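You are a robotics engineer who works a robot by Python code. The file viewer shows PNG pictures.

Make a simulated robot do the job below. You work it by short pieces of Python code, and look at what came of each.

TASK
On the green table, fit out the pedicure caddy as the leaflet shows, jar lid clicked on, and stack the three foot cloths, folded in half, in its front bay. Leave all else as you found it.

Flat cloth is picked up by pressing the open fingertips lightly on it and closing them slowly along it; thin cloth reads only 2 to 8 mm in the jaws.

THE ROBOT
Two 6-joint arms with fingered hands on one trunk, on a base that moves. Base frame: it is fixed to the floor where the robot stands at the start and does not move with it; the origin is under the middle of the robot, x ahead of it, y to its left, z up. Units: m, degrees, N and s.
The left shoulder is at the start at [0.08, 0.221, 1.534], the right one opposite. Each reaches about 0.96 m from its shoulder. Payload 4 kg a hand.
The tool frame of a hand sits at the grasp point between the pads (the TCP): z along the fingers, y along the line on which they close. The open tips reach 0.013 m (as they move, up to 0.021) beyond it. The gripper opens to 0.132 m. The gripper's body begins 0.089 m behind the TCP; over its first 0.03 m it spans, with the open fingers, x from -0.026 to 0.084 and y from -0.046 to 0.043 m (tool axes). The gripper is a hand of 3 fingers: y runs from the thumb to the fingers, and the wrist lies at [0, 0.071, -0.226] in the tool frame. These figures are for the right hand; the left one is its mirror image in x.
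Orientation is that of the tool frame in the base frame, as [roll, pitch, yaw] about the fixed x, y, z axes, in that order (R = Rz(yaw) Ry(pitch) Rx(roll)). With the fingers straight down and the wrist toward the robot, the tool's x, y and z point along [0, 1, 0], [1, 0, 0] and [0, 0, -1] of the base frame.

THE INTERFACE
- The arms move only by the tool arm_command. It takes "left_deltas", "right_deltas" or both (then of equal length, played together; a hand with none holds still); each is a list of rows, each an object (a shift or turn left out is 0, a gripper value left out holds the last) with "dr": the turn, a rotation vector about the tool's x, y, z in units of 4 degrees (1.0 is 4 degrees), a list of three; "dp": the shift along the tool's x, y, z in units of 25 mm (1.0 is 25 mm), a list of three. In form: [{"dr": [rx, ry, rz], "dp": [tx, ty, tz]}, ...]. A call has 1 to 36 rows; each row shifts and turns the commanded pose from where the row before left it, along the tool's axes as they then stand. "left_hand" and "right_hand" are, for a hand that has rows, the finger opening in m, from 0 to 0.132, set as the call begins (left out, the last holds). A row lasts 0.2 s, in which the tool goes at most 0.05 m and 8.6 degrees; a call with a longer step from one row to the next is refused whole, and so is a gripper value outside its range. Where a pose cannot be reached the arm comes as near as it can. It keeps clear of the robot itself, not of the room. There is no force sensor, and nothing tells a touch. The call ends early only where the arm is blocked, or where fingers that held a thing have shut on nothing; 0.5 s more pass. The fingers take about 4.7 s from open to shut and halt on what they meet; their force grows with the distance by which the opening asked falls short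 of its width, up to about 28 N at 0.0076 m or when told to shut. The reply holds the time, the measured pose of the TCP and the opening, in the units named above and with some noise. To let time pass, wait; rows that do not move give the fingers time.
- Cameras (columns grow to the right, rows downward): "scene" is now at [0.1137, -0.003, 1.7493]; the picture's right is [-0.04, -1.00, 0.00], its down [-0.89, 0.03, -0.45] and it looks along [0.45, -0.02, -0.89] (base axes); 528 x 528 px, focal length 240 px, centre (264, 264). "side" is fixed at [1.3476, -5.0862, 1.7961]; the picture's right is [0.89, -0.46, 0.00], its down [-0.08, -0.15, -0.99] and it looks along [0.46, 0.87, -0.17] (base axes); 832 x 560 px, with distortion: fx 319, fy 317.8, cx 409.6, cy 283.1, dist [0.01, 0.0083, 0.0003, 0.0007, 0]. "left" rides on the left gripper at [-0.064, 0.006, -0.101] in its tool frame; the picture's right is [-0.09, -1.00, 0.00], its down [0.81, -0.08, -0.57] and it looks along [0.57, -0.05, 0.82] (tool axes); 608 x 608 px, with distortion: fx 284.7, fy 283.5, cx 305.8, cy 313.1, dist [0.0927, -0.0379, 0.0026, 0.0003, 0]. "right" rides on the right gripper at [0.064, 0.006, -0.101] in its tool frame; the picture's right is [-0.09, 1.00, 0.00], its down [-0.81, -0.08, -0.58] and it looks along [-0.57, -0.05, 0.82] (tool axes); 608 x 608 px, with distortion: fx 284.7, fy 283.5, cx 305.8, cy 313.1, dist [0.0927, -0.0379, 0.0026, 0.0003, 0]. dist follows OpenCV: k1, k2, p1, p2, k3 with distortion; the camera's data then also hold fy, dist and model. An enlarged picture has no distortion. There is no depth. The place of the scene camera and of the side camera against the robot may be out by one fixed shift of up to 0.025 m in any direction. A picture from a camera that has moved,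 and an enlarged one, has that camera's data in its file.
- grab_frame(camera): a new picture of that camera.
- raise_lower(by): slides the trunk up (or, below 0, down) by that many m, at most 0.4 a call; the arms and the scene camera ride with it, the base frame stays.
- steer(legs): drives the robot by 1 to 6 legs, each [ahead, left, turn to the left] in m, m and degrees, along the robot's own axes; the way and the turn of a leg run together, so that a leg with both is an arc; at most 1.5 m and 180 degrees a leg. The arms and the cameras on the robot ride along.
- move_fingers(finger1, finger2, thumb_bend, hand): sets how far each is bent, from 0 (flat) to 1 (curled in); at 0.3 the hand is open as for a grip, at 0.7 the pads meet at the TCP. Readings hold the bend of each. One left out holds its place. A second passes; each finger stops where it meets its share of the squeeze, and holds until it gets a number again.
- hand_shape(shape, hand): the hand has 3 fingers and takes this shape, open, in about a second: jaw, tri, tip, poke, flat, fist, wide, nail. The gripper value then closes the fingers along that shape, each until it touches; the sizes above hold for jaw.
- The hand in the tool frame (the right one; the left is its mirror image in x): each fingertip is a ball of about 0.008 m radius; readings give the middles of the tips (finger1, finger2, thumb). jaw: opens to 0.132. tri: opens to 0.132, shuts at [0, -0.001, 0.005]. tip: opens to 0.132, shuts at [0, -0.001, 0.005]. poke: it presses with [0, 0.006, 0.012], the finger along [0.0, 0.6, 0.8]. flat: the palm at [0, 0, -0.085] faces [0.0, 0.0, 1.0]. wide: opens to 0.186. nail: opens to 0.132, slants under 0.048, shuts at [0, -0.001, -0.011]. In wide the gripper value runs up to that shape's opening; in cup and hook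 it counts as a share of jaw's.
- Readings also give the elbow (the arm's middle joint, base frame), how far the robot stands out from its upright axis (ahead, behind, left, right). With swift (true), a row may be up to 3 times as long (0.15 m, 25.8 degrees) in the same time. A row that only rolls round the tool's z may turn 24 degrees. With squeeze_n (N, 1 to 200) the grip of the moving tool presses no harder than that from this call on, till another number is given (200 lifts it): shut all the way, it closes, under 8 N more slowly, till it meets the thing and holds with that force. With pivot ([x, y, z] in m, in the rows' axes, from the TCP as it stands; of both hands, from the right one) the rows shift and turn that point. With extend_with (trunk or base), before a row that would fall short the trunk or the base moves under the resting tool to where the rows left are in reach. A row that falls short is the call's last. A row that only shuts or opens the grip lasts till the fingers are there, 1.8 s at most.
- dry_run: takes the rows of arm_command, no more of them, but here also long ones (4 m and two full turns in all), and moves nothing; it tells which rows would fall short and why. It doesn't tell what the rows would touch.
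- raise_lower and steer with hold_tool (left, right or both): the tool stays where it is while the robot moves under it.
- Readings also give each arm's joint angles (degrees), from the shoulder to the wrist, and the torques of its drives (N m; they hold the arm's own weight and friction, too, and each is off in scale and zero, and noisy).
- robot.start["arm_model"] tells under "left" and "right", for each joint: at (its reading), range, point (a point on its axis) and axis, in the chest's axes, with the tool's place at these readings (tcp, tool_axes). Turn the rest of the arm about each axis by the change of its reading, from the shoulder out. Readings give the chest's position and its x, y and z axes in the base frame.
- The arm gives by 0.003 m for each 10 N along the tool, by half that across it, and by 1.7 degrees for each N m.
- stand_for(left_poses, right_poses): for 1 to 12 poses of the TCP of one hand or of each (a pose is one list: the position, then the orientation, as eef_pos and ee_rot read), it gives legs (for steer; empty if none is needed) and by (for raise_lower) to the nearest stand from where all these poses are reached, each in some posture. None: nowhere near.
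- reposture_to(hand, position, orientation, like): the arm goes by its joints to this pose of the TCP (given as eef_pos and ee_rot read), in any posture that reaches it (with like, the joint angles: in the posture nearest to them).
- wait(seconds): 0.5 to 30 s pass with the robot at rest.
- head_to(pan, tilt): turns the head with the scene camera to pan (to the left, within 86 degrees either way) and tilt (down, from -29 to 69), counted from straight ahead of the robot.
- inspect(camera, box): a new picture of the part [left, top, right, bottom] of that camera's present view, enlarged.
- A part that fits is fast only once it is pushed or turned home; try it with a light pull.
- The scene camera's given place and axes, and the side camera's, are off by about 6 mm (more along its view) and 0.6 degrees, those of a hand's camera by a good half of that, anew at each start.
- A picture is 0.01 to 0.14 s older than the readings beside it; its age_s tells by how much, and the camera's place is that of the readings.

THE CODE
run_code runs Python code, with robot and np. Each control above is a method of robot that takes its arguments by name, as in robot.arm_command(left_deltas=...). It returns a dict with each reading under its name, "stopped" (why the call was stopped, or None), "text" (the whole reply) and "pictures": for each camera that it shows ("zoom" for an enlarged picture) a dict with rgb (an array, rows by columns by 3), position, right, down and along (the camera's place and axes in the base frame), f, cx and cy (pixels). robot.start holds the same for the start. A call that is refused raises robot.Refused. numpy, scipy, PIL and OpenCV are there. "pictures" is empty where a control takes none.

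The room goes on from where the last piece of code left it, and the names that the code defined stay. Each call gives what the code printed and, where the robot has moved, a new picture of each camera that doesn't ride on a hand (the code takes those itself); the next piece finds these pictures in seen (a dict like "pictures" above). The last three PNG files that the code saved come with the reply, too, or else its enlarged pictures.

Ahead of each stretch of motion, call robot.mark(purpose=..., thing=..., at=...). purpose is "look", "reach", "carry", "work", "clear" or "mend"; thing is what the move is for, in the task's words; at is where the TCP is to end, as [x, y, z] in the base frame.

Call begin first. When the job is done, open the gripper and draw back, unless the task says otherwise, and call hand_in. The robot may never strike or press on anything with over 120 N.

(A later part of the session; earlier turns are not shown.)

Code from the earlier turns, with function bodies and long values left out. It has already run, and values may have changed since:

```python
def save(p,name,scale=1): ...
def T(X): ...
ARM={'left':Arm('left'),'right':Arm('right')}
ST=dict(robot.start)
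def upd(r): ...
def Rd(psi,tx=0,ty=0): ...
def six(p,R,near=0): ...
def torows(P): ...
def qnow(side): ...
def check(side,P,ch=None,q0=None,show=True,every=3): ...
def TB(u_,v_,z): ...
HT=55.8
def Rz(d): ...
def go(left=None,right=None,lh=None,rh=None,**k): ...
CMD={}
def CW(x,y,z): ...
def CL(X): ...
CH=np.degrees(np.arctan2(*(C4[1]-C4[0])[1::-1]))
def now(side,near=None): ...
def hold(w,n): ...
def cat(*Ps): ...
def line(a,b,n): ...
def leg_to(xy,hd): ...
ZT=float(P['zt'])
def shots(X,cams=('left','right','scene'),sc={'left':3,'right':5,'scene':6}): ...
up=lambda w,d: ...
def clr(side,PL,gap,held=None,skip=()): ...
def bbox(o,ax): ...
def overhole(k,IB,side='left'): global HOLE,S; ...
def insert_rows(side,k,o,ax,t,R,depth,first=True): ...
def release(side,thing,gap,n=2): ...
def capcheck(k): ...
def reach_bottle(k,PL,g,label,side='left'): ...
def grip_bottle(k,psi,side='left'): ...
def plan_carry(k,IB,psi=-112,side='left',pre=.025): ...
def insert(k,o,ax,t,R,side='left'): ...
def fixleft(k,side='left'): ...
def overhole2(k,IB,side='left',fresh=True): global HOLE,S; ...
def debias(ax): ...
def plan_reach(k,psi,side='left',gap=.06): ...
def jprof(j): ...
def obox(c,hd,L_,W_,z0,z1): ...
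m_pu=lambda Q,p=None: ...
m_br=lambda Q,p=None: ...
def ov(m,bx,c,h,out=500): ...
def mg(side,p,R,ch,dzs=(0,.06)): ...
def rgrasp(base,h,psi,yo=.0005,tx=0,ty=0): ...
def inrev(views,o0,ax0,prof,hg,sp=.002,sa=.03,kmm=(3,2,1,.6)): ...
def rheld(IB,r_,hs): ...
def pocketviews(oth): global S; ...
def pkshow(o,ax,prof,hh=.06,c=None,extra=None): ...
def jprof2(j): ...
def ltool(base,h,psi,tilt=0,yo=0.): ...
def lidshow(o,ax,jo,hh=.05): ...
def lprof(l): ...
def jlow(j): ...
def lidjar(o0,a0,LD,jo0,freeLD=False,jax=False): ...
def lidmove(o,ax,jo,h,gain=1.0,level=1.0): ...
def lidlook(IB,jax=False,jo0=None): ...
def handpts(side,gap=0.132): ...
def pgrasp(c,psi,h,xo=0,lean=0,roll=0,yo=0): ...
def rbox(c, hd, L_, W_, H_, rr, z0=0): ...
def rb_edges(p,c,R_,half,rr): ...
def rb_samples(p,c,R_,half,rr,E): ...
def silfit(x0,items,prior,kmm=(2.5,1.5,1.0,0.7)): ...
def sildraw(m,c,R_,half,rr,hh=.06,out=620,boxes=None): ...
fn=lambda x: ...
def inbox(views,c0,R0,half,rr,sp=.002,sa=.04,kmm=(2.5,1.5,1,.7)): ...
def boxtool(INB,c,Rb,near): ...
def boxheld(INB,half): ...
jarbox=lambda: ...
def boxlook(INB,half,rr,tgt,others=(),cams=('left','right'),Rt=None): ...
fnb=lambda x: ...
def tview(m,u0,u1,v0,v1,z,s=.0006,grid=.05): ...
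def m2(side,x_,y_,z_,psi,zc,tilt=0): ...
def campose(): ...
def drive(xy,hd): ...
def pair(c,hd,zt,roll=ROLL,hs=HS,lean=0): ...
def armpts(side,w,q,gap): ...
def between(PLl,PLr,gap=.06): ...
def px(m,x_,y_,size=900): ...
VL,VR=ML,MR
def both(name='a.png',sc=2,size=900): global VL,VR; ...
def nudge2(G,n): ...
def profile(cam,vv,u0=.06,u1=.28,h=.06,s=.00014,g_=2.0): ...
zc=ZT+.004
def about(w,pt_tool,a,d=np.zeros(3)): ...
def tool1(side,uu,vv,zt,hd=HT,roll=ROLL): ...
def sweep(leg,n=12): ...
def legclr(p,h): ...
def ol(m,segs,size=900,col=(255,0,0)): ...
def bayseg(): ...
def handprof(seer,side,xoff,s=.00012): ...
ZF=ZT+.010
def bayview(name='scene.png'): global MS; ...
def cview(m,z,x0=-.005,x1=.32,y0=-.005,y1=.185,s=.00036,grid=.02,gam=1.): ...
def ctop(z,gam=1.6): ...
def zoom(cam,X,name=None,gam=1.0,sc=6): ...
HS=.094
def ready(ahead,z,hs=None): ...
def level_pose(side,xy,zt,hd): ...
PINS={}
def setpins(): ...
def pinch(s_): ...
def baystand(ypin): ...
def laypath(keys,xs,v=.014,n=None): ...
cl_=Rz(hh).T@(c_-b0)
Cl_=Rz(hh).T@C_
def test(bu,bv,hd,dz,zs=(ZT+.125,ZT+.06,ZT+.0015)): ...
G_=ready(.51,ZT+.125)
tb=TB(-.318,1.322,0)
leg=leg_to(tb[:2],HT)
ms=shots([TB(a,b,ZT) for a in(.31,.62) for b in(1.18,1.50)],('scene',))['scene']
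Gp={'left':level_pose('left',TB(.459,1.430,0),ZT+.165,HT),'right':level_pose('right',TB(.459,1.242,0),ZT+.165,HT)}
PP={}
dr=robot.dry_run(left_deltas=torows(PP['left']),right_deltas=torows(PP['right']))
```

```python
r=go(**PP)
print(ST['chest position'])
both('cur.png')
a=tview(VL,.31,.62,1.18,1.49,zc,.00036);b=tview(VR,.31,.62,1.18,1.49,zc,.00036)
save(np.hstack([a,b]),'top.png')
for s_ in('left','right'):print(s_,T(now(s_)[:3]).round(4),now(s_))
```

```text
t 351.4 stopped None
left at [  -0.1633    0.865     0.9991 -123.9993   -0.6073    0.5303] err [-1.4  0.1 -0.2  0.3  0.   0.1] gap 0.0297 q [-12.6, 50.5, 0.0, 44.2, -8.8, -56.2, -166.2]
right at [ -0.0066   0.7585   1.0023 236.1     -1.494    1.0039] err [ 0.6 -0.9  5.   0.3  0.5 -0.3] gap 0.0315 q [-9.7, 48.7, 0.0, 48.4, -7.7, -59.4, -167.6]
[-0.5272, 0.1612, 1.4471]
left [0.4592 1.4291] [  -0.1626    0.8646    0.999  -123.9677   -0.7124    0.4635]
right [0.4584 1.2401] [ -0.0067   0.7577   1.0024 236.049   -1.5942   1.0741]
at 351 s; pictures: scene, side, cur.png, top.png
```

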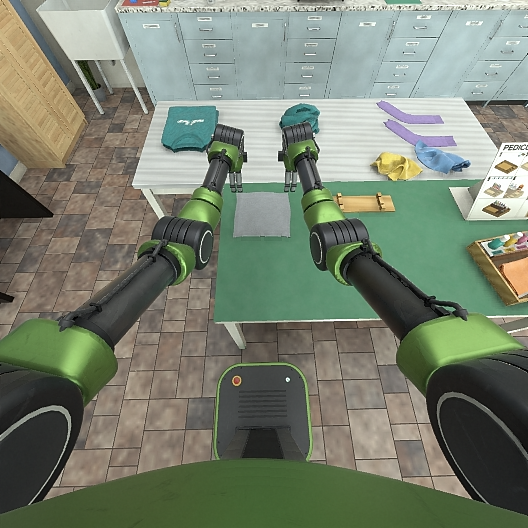

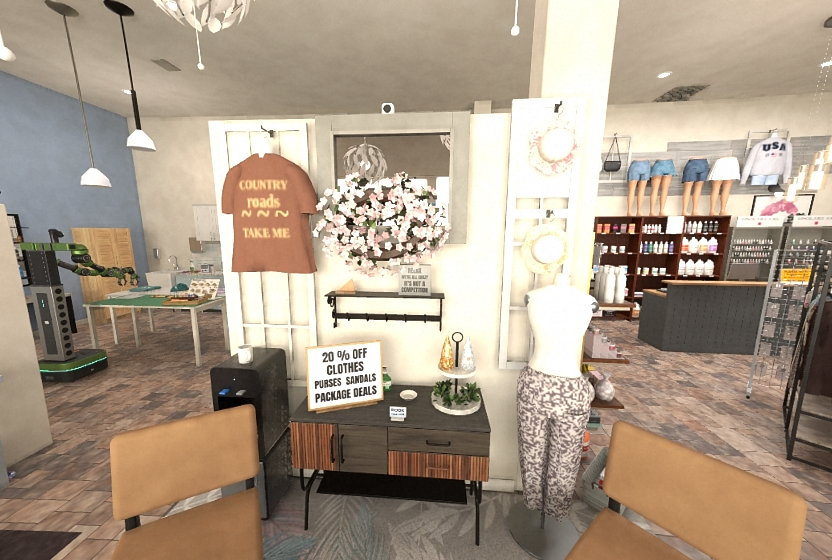

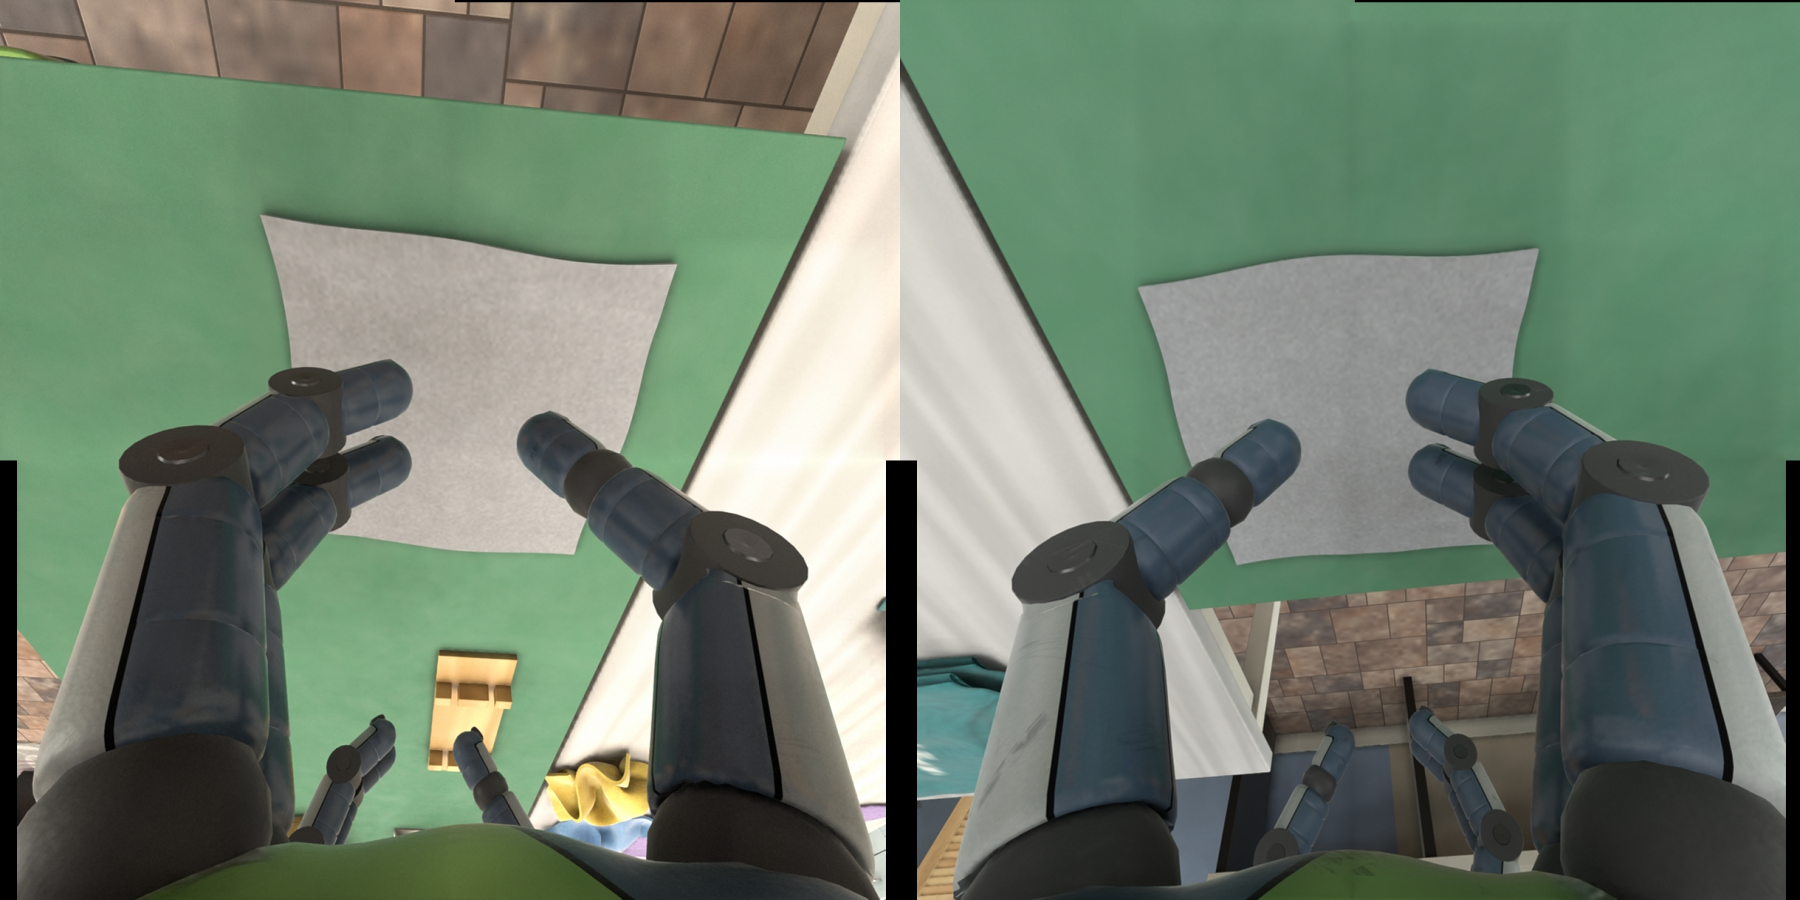

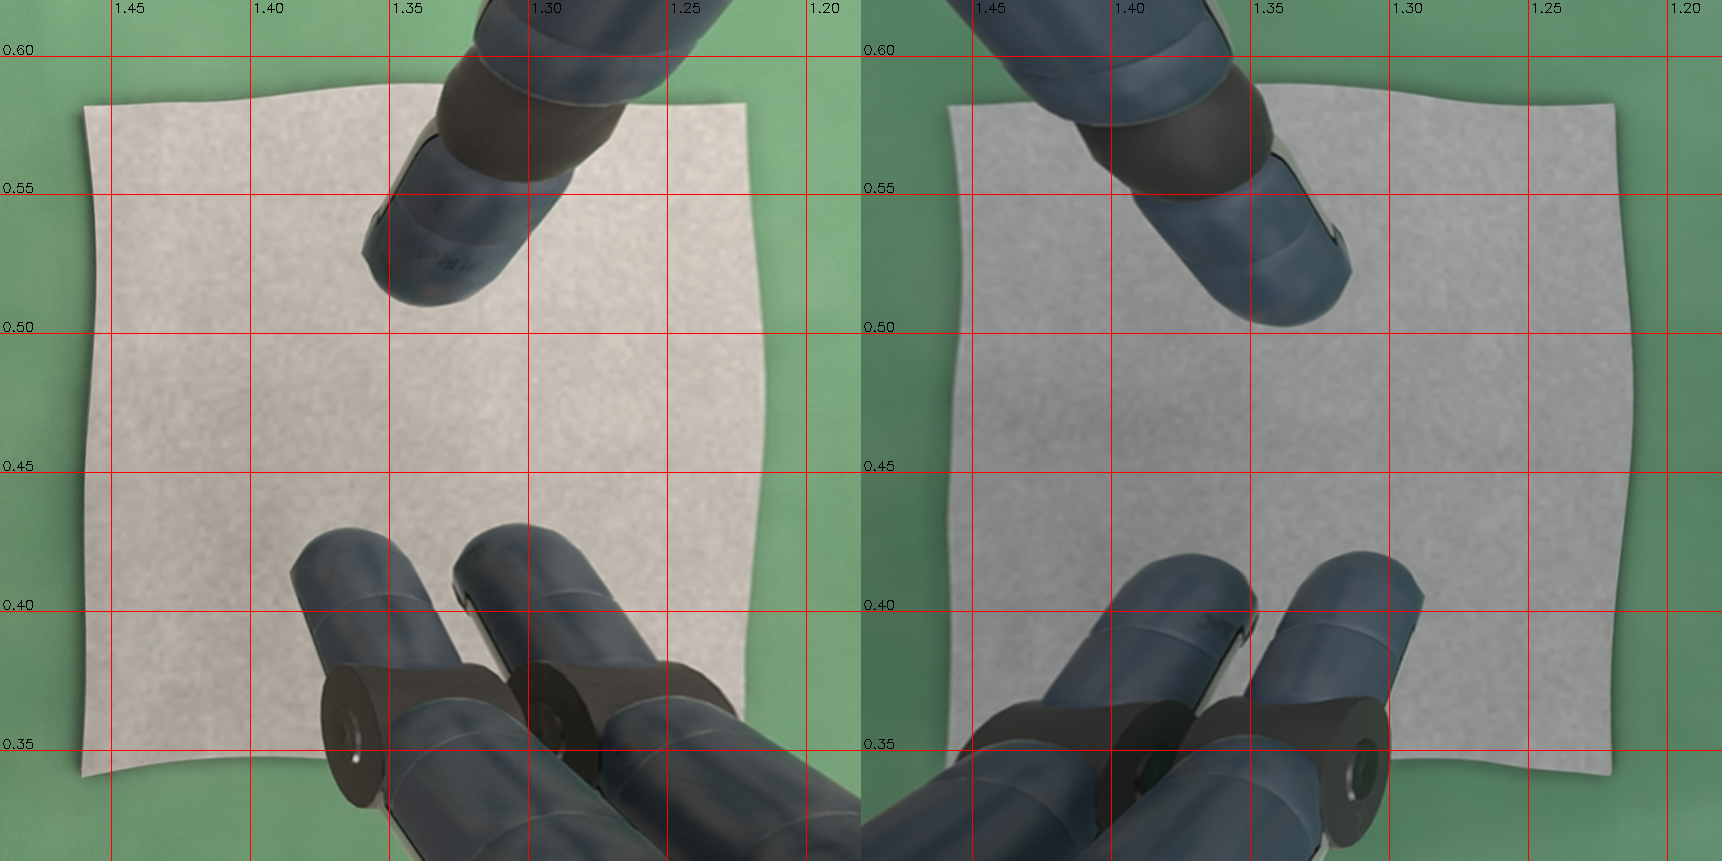

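```python
def trunk(by):
    z0=ST['chest position'][2];r=upd(robot.raise_lower(by=by));dz=r['chest position'][2]-z0
    for s_ in CMD:CMD[s_]=up(CMD[s_],dz)
    print('t',r['t'],r['stopped'],'dz',round(dz,4),[((now(s_)-CMD[s_])*[1e3,1e3,1e3,1,1,1]).round(1) for s_ in CMD]);return r
r=trunk(-.12)
Gp={'left':level_pose('left',TB(.4595,1.431,0),ZT+.0015,HT),'right':level_pose('right',TB(.4595,1.243,0),ZT+.0015,HT)}
PP={}
for s_ in Gp:
    w=CMD[s_];d=Gp[s_]-now(s_);d[3]=(d[3]+180)%360-180;g1=w+d
    PP[s_]=cat(line(w,up(g1,.009),3),line(up(g1,.009),g1,2))
    Q=check(s_,PP[s_],show=False);print(np.degrees(Q[-1]).round(0))
r=go(**PP)
def tiph():
    for s_ in('left','right'):
        w=now(s_);tp=np.array(ST[s_+'_fingertips'])@Rd(*w[3:]).T+w[:3]
        print(s_,[(T(x).round(4),float(round(x[2]-.008-ZT,4))) for x in tp])
tiph();print(ST['chest position'])
both('cur.png')
```

```text
t 353.6 None dz -0.1191 [array([-0.5, -0.7, -0.8,  0.3, -0.1,  0.1]), array([ 0.1, -1.2,  4.2,  0.3,  0.4, -0.3])]
left rows 5 worst margin(deg,row,joint) (np.float64(5.9), 1, 5) err 0.0000 max dq 3.5 min elbow z 1.13
[ -12.   55.   28.  -10.  -45. -165.]
right rows 5 worst margin(deg,row,joint) (np.float64(5.6), 1, 5) err 0.0000 max dq 3.9 min elbow z 1.12
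[ -10.   53.   30.  -10.  -47. -164.]
t 355.0 stopped None
left at [  -0.1641    0.8668    0.8374 -124.5      -0.6593    0.4531] err [-0.4  0.5  0.3  0.   0.  -0. ] gap 0.0303 q [-12.3, 52.6, 0.0, 33.0, -9.4, -47.1, -165.2]
right at [ -0.0078   0.7618   0.8373 235.6     -1.4027   0.9604] err [ 1.   0.8  5.2  0.1  0.6 -0.4] gap 0.0318 q [-9.9, 50.6, 0.0, 37.0, -9.3, -50.1, -165.0]
left [(array([0.4374, 1.443 ]), 0.0022), (array([0.4366, 1.4186]), 0.0033), (array([0.4842, 1.4303]), 0.0027)]
right [(array([0.4373, 1.2316]), 0.0028), (array([0.437 , 1.2546]), 0.0025), (array([0.4844, 1.2429]), 0.0028)]
[-0.5276, 0.1605, 1.3281]
at 355 s; pictures: scene, side, cur.png
```

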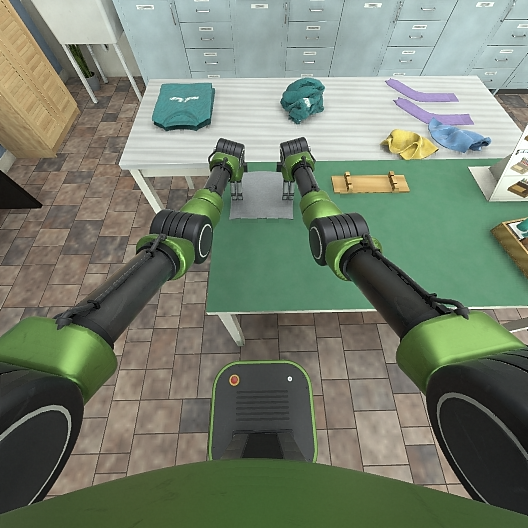

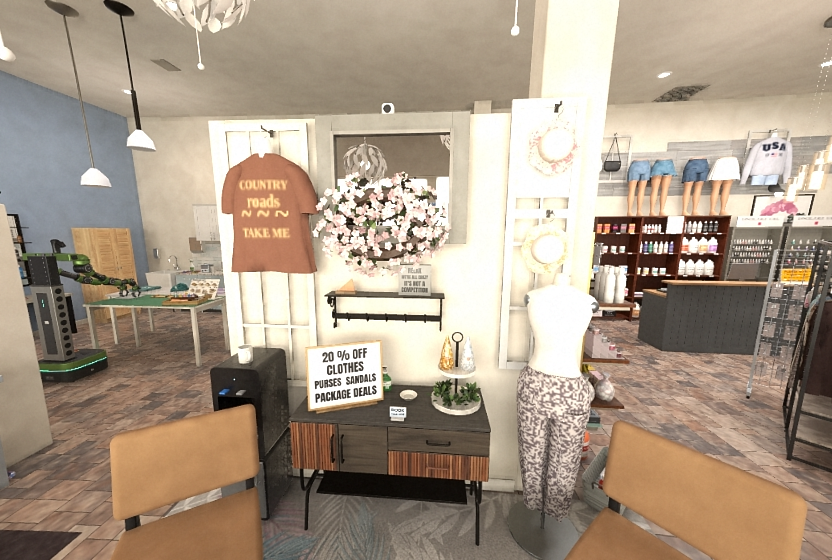

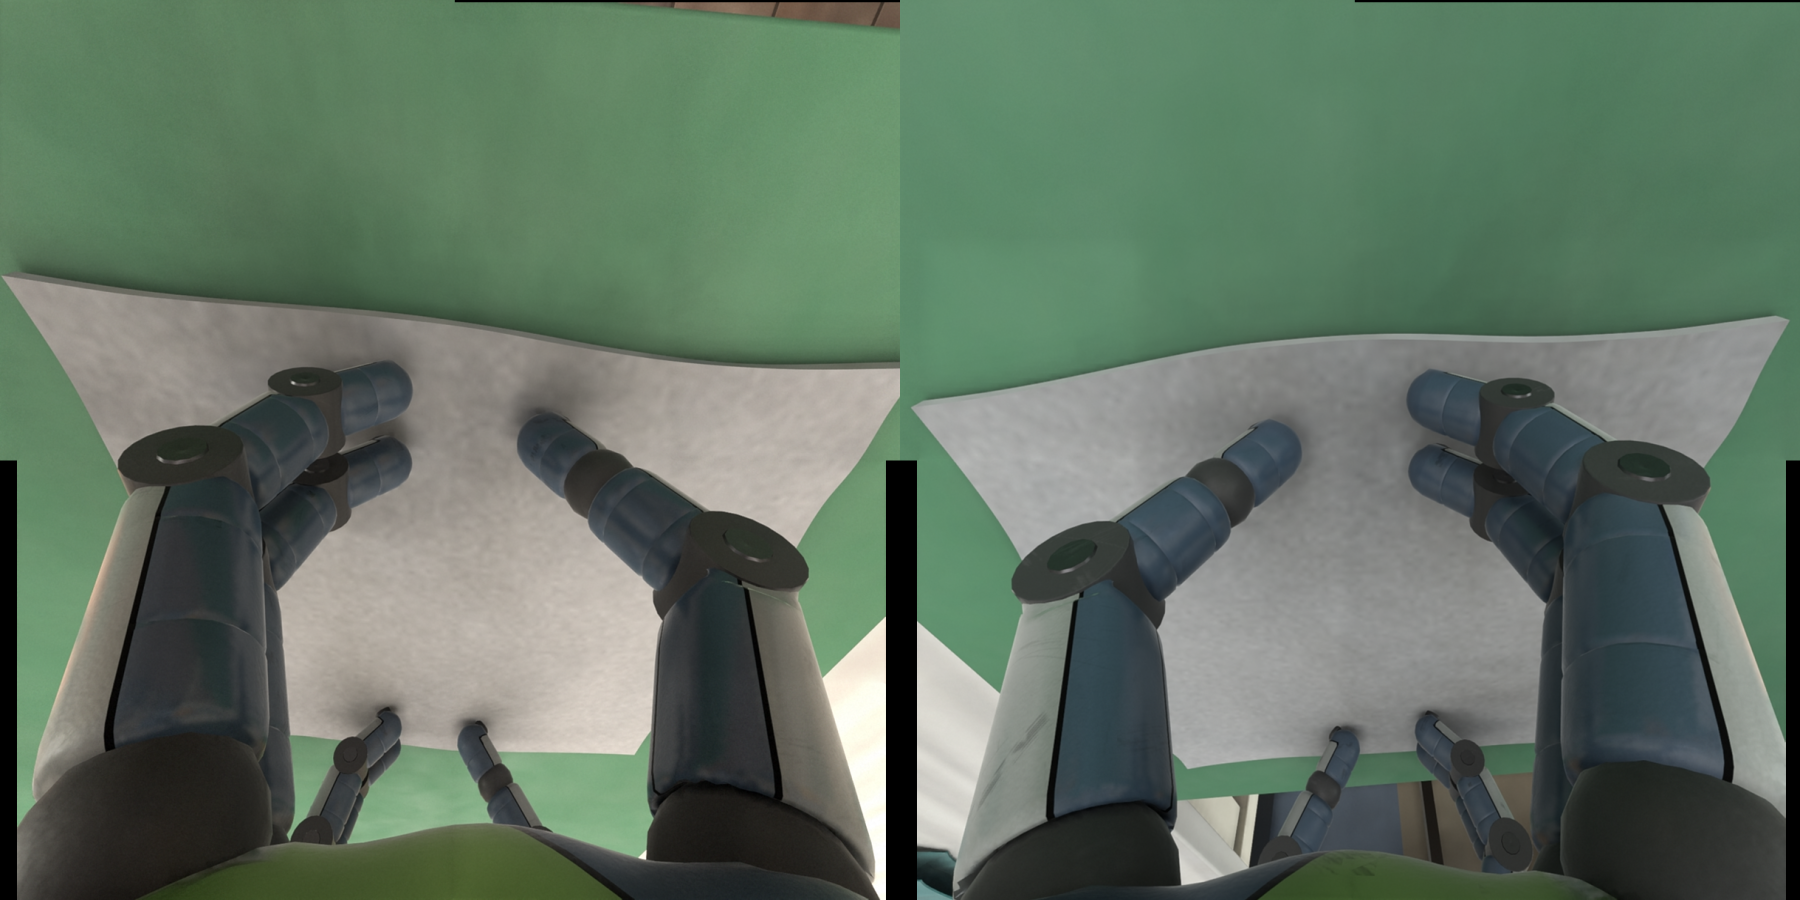

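```python
robot.mark(purpose='work',thing='grey foot cloth',at=[float(x) for x in CMD['right'][:3]])
PP={s_:cat(line(CMD[s_],up(CMD[s_],-.0006),1),hold(up(CMD[s_],-.0006),3)) for s_ in('left','right')}
r=go(**PP,lh=0,rh=0)
print(r['left_fingertips'],r['right_fingertips'])
both('cur.png')
a=tview(VL,.31,.62,1.18,1.49,zc,.00036);b=tview(VR,.31,.62,1.18,1.49,zc,.00036)
save(np.hstack([a,b]),'top.png')
```

```text
t 357.7 stopped None
left at [  -0.1639    0.8666    0.8361 -124.5      -0.6593    0.4531] err [-0.2  0.3 -0.4  0.   0.  -0. ] gap 0.0063 q [-12.3, 52.8, 0.0, 32.4, -9.3, -46.7, -165.2]
right at [ -0.0085   0.7616   0.8361 235.6016  -1.4287   1.0994] err [ 0.3  0.6  4.6  0.1  0.6 -0.3] gap 0.0075 q [-9.9, 50.6, 0.0, 36.8, -9.1, -49.9, -165.1]
[[-0.0119, 0.0127, 0.0032], [0.0116, 0.0111, 0.0036], [-0.0001, -0.0029, 0.002]] [[0.0125, 0.0021, 0.003], [-0.0113, 0.0024, 0.0041], [-0.0005, -0.0143, 0.002]]
at 358 s; pictures: scene, side, cur.png, top.png
```

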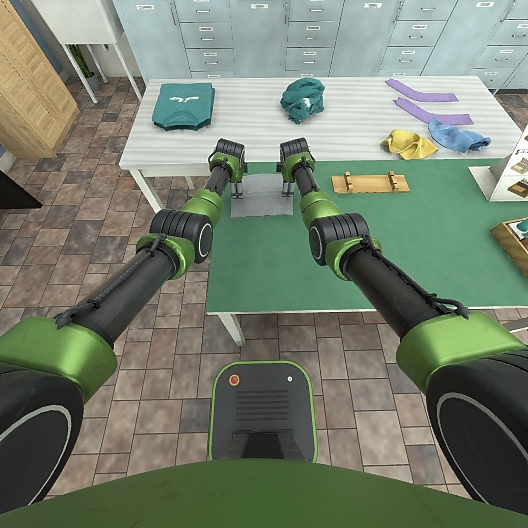

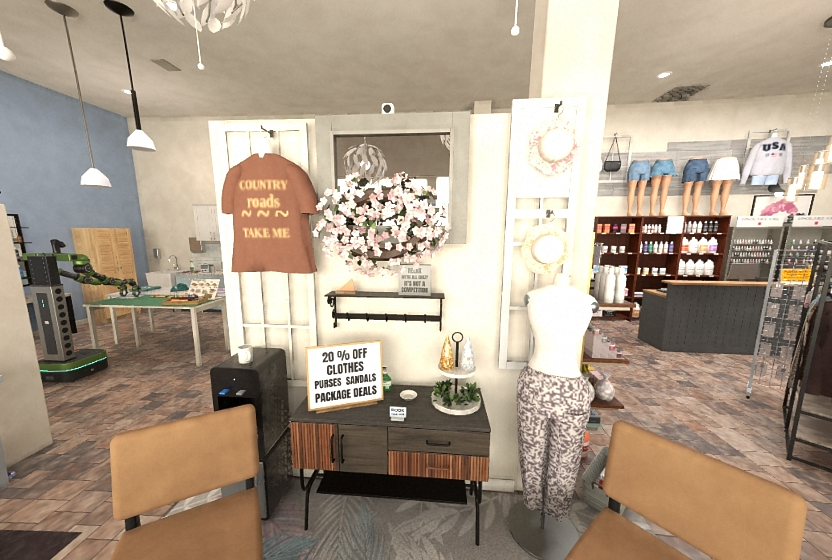

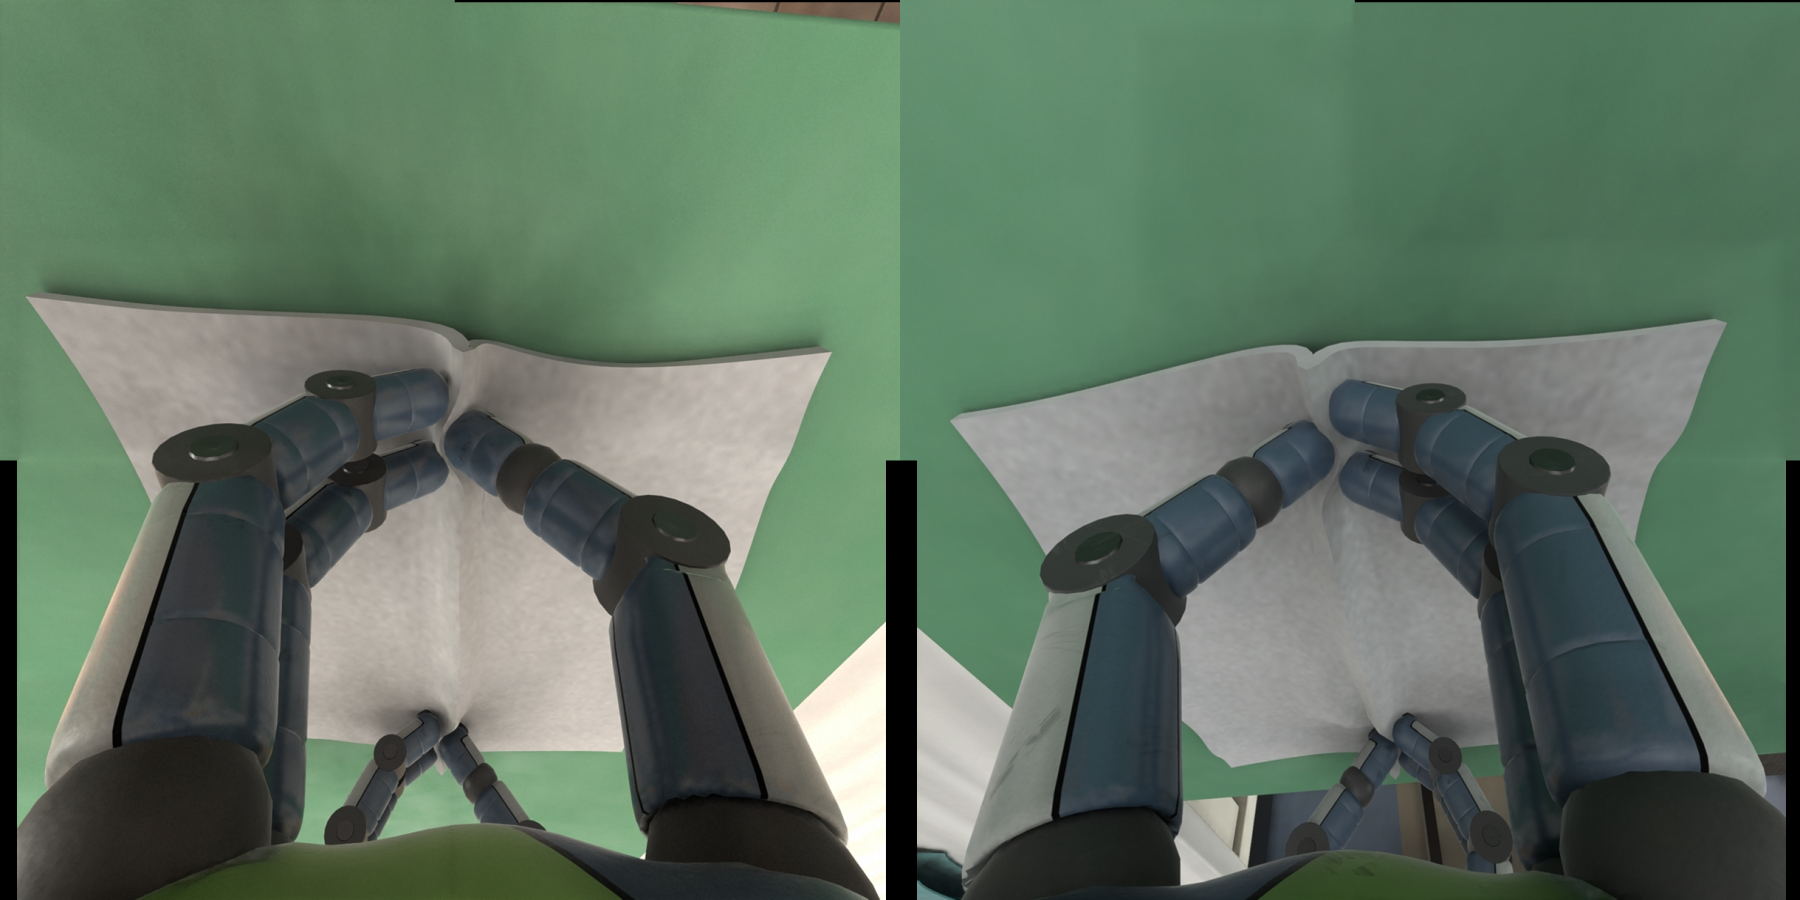

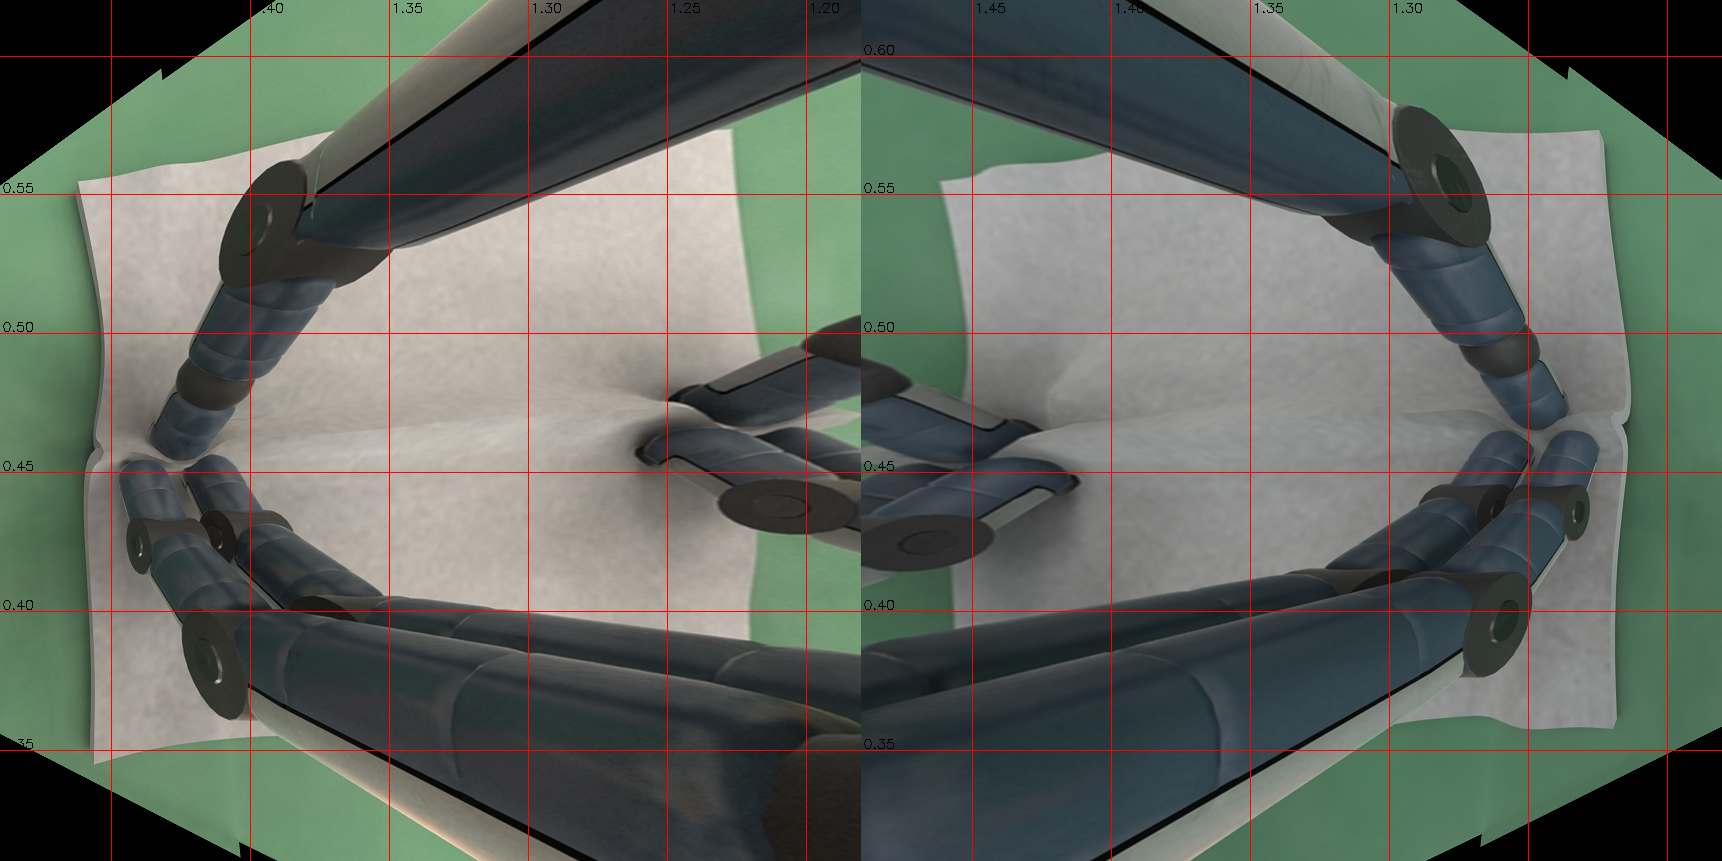

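```python
setpins()
x0,y0,hh=ST['robot x, y, heading'];b0=np.array([x0,y0,0])
robot.mark(purpose='work',thing='grey foot cloth',at=[float(x) for x in b0+Rz(hh)@[.50,-.094,ZT+.19]])
r=trunk(.12);print(r['left_finger_gap'],r['right_finger_gap'])
pl,pr=pinch('left'),pinch('right');span=np.linalg.norm(pl-pr);print(Rz(hh).T@(pl-b0),Rz(hh).T@(pr-b0),span)
PP={}
for s_,sg in(('left',1),('right',-1)):
    w=CMD[s_];wn=now(s_);R1=Rd(hh+180);tg=b0+Rz(hh)@[.495,.002+sg*(span/2),ZT+.187]
    g1=six(tg-R1@PINS[s_],R1,w[3]);d=g1-wn;d[3]=(d[3]+180)%360-180
    n=14;s=np.linspace(0,1,n+1);sz=np.clip(s/.45,0,1);sz=3*sz**2-2*sz**3;sx=np.clip((s-.08)/.92,0,1);sx=3*sx**2-2*sx**3
    PP[s_]=np.array([w+d*[b,b,a,b,b,b] for a,b in zip(sz,sx)]);check(s_,PP[s_],show=False)
both('cur.png')
```

```text
{'left': array([0.    , 0.0045, 0.003 ]), 'right': array([ 0.   , -0.006,  0.003])}
t 359.8 None dz 0.1188 [array([ 1.3,  0.5, -0.6,  0.1, -0.1,  0. ]), array([ 1.1,  0.3,  3.9,  0.1,  0.4, -0.2])]
0.0057 0.0072
[0.7916 0.074  0.9518] [ 0.7977 -0.1135  0.951 ] 0.18754030632840551
left rows 14 worst margin(deg,row,joint) (np.float64(4.4), 6, 5) err 0.0000 max dq 11.0 min elbow z 1.08
right rows 14 worst margin(deg,row,joint) (np.float64(4.9), 5, 5) err 0.0000 max dq 10.9 min elbow z 1.07
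at 362 s; pictures: scene, side, cur.png
```

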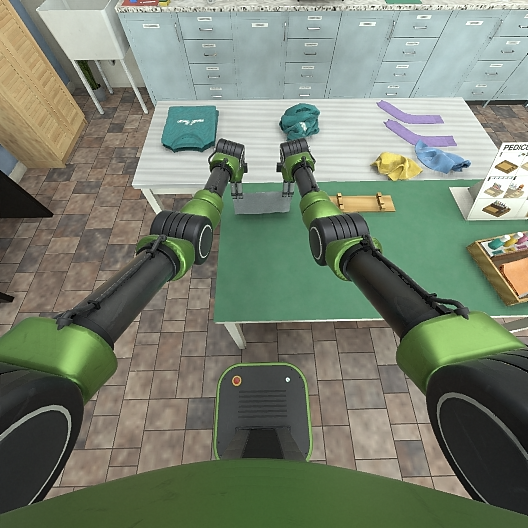

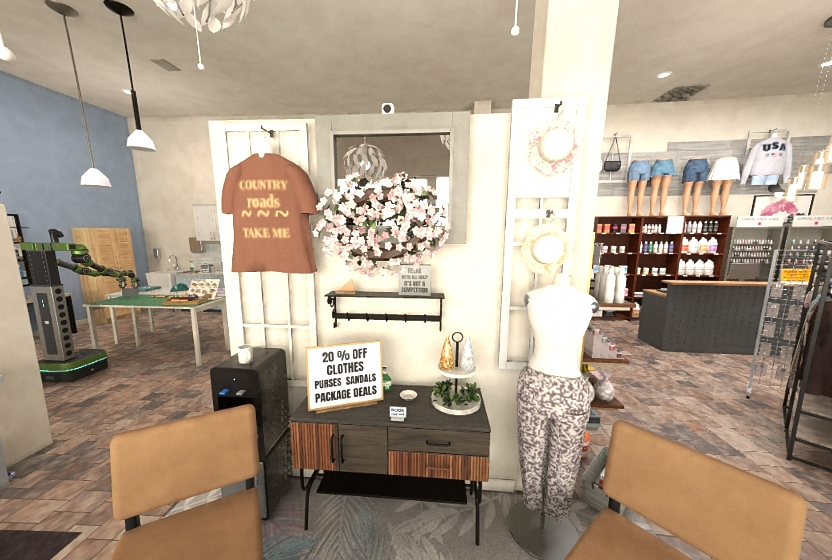

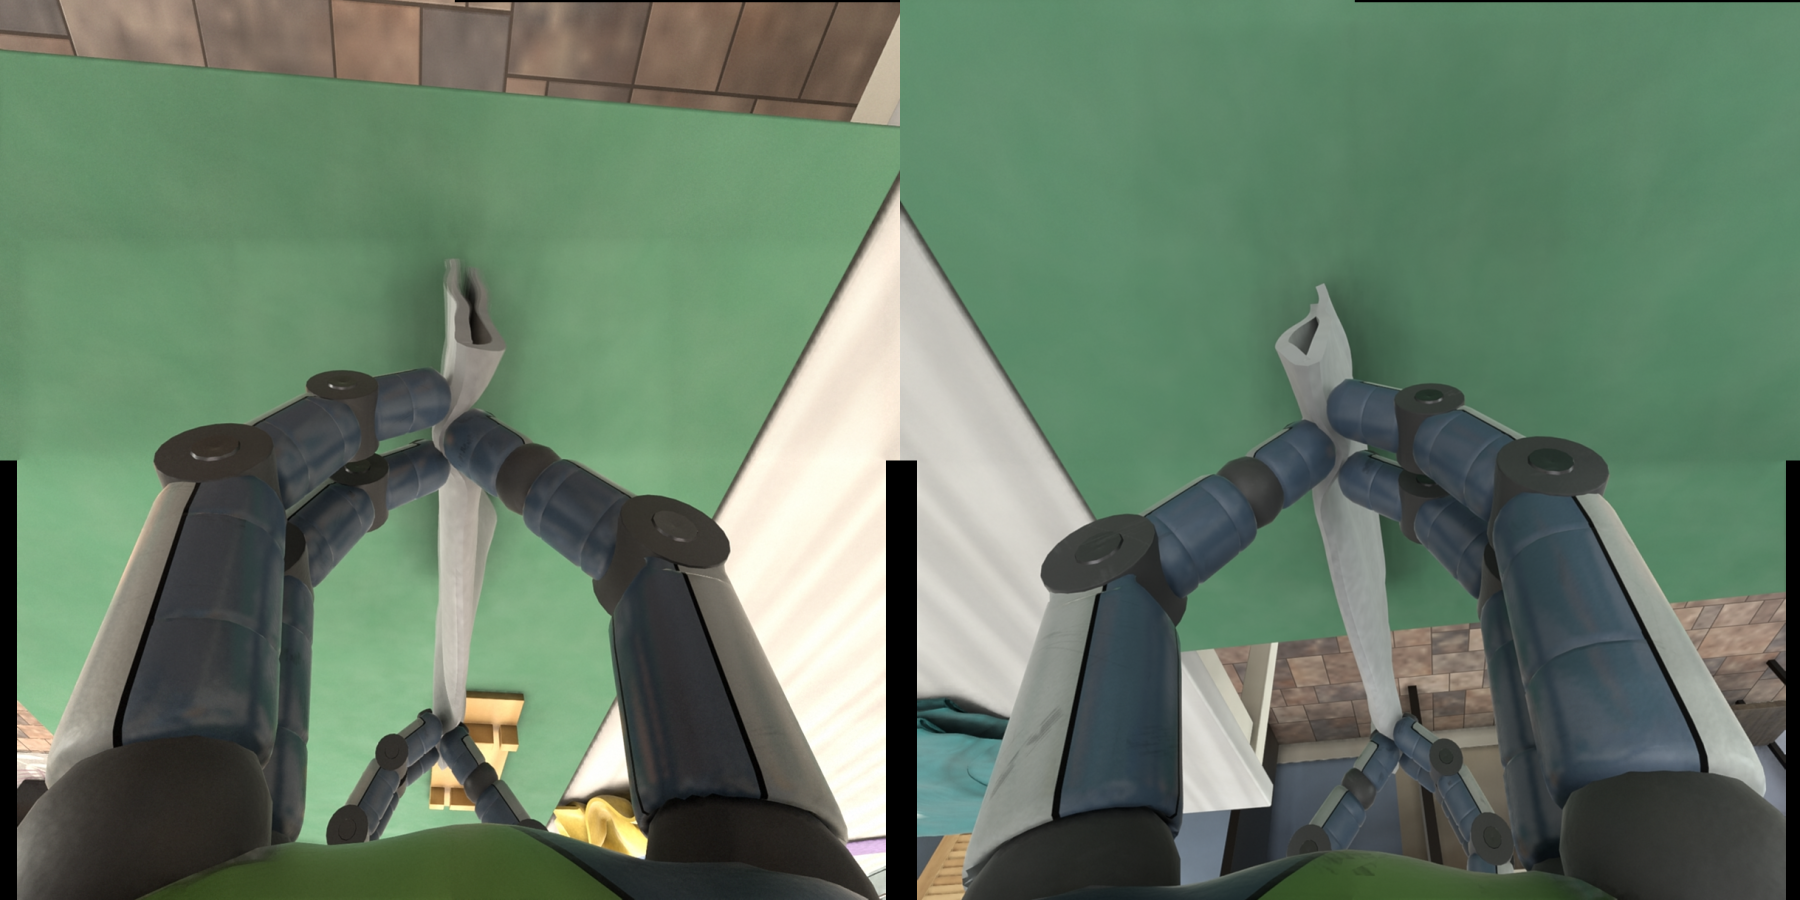

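```python
robot.mark(purpose='carry',thing='grey foot cloth',at=[float(x) for x in CW(.253,.124,ZF+.06)])
r=go(**PP)
x0,y0,hh=ST['robot x, y, heading'];b0=np.array([x0,y0,0])
pl,pr=pinch('left'),pinch('right');print(Rz(hh).T@(pl-b0),Rz(hh).T@(pr-b0),np.linalg.norm(pl-pr))
assert r['stopped'] is None and min(r['left_finger_gap'],r['right_finger_gap'])>.001
loc=Rz(hh).T@((pl+pr)/2-b0);hd=CH+90;bt=CW(.142,.085,0)-Rz(hd)@np.r_[loc[:2],0];leg=leg_to(bt[:2],hd)
for p,h in sweep(leg)[3:]:
    X=[np.r_[p,0]+Rz(h)@np.r_[loc[0],loc[1]+d,0] for d in(.12,-.12)]
    print(T(np.r_[p,0]).round(3),round(h,1),'leg',round(legclr(p,h),3),'cloth ends in caddy',CL(X[0])[:2].round(3),CL(X[1])[:2].round(3))
r=drive(bt[:2],hd)
print(r['left_finger_gap'],r['right_finger_gap'])
for s_ in('left','right'):print(s_,(CL(pinch(s_))-[0,0,ZF]).round(4),now(s_)[3:])
both('cur.png');save(np.hstack([ol(VL,bayseg()),ol(VR,bayseg())]),'cur.png');bayview()
```

```text
t 365.0 stopped None
left at [  -0.3437    0.6284    1.0137 -123.0003    0.2767    0.0588] err [-1.  -0.4  0.7 -0.1  0.2  0.1] gap 0.0057 q [-19.5, 3.8, 0.0, 121.1, -12.6, -86.4, -164.2]
right at [ -0.1909   0.5173   1.0108 237.1001  -0.0296   0.1383] err [ 0.2 -0.7  2.3 -0.   0.4 -0.1] gap 0.0072 q [-21.4, 2.8, 0.0, 121.8, -13.5, -86.7, -162.4]
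[0.4939 0.0961 1.0105] [ 0.4931 -0.0919  1.0077] 0.18805050922814737
[-0.352  0.968] 60.8 leg 0.295 cloth ends in caddy [-0.643  0.221] [-0.405  0.191]
[-0.354  0.876] 61.7 leg 0.376 cloth ends in caddy [-0.561  0.2  ] [-0.323  0.173]
[-0.353  0.783] 62.6 leg 0.459 cloth ends in caddy [-0.479  0.179] [-0.24   0.157]
[-0.351  0.691] 63.5 leg 0.463 cloth ends in caddy [-0.396  0.16 ] [-0.157  0.141]
[-0.348  0.598] 64.4 leg 0.379 cloth ends in caddy [-0.313  0.143] [-0.073  0.127]
[-0.343  0.506] 65.3 leg 0.297 cloth ends in caddy [-0.229  0.126] [0.01  0.115]
[-0.337  0.414] 66.2 leg 0.218 cloth ends in caddy [-0.146  0.111] [0.094 0.104]
[-0.329  0.322] 67.1 leg 0.145 cloth ends in caddy [-0.062  0.097] [0.178 0.094]
[-0.32  0.23] 68.0 leg 0.085 cloth ends in caddy [0.022 0.085] [0.262 0.085]
t 371.7 None leg [-0.118 -1.103 10.849] at [0.3946, -0.4401, 69.2] table [-0.307  0.235]
left [-0.1 -0.6  0.8 -0.1 -0.1  0.2]
right [-0.3 -0.7  2.2 -0.   0.2  0.1]
0.0054 0.0072
left [0.0355 0.0944 0.1785] [-111.1283    0.0598    0.1254]
right [0.2233 0.0968 0.1757] [248.9607  -0.1937   0.2178]
at 373 s; pictures: scene, side, cur.png, scene.png
```

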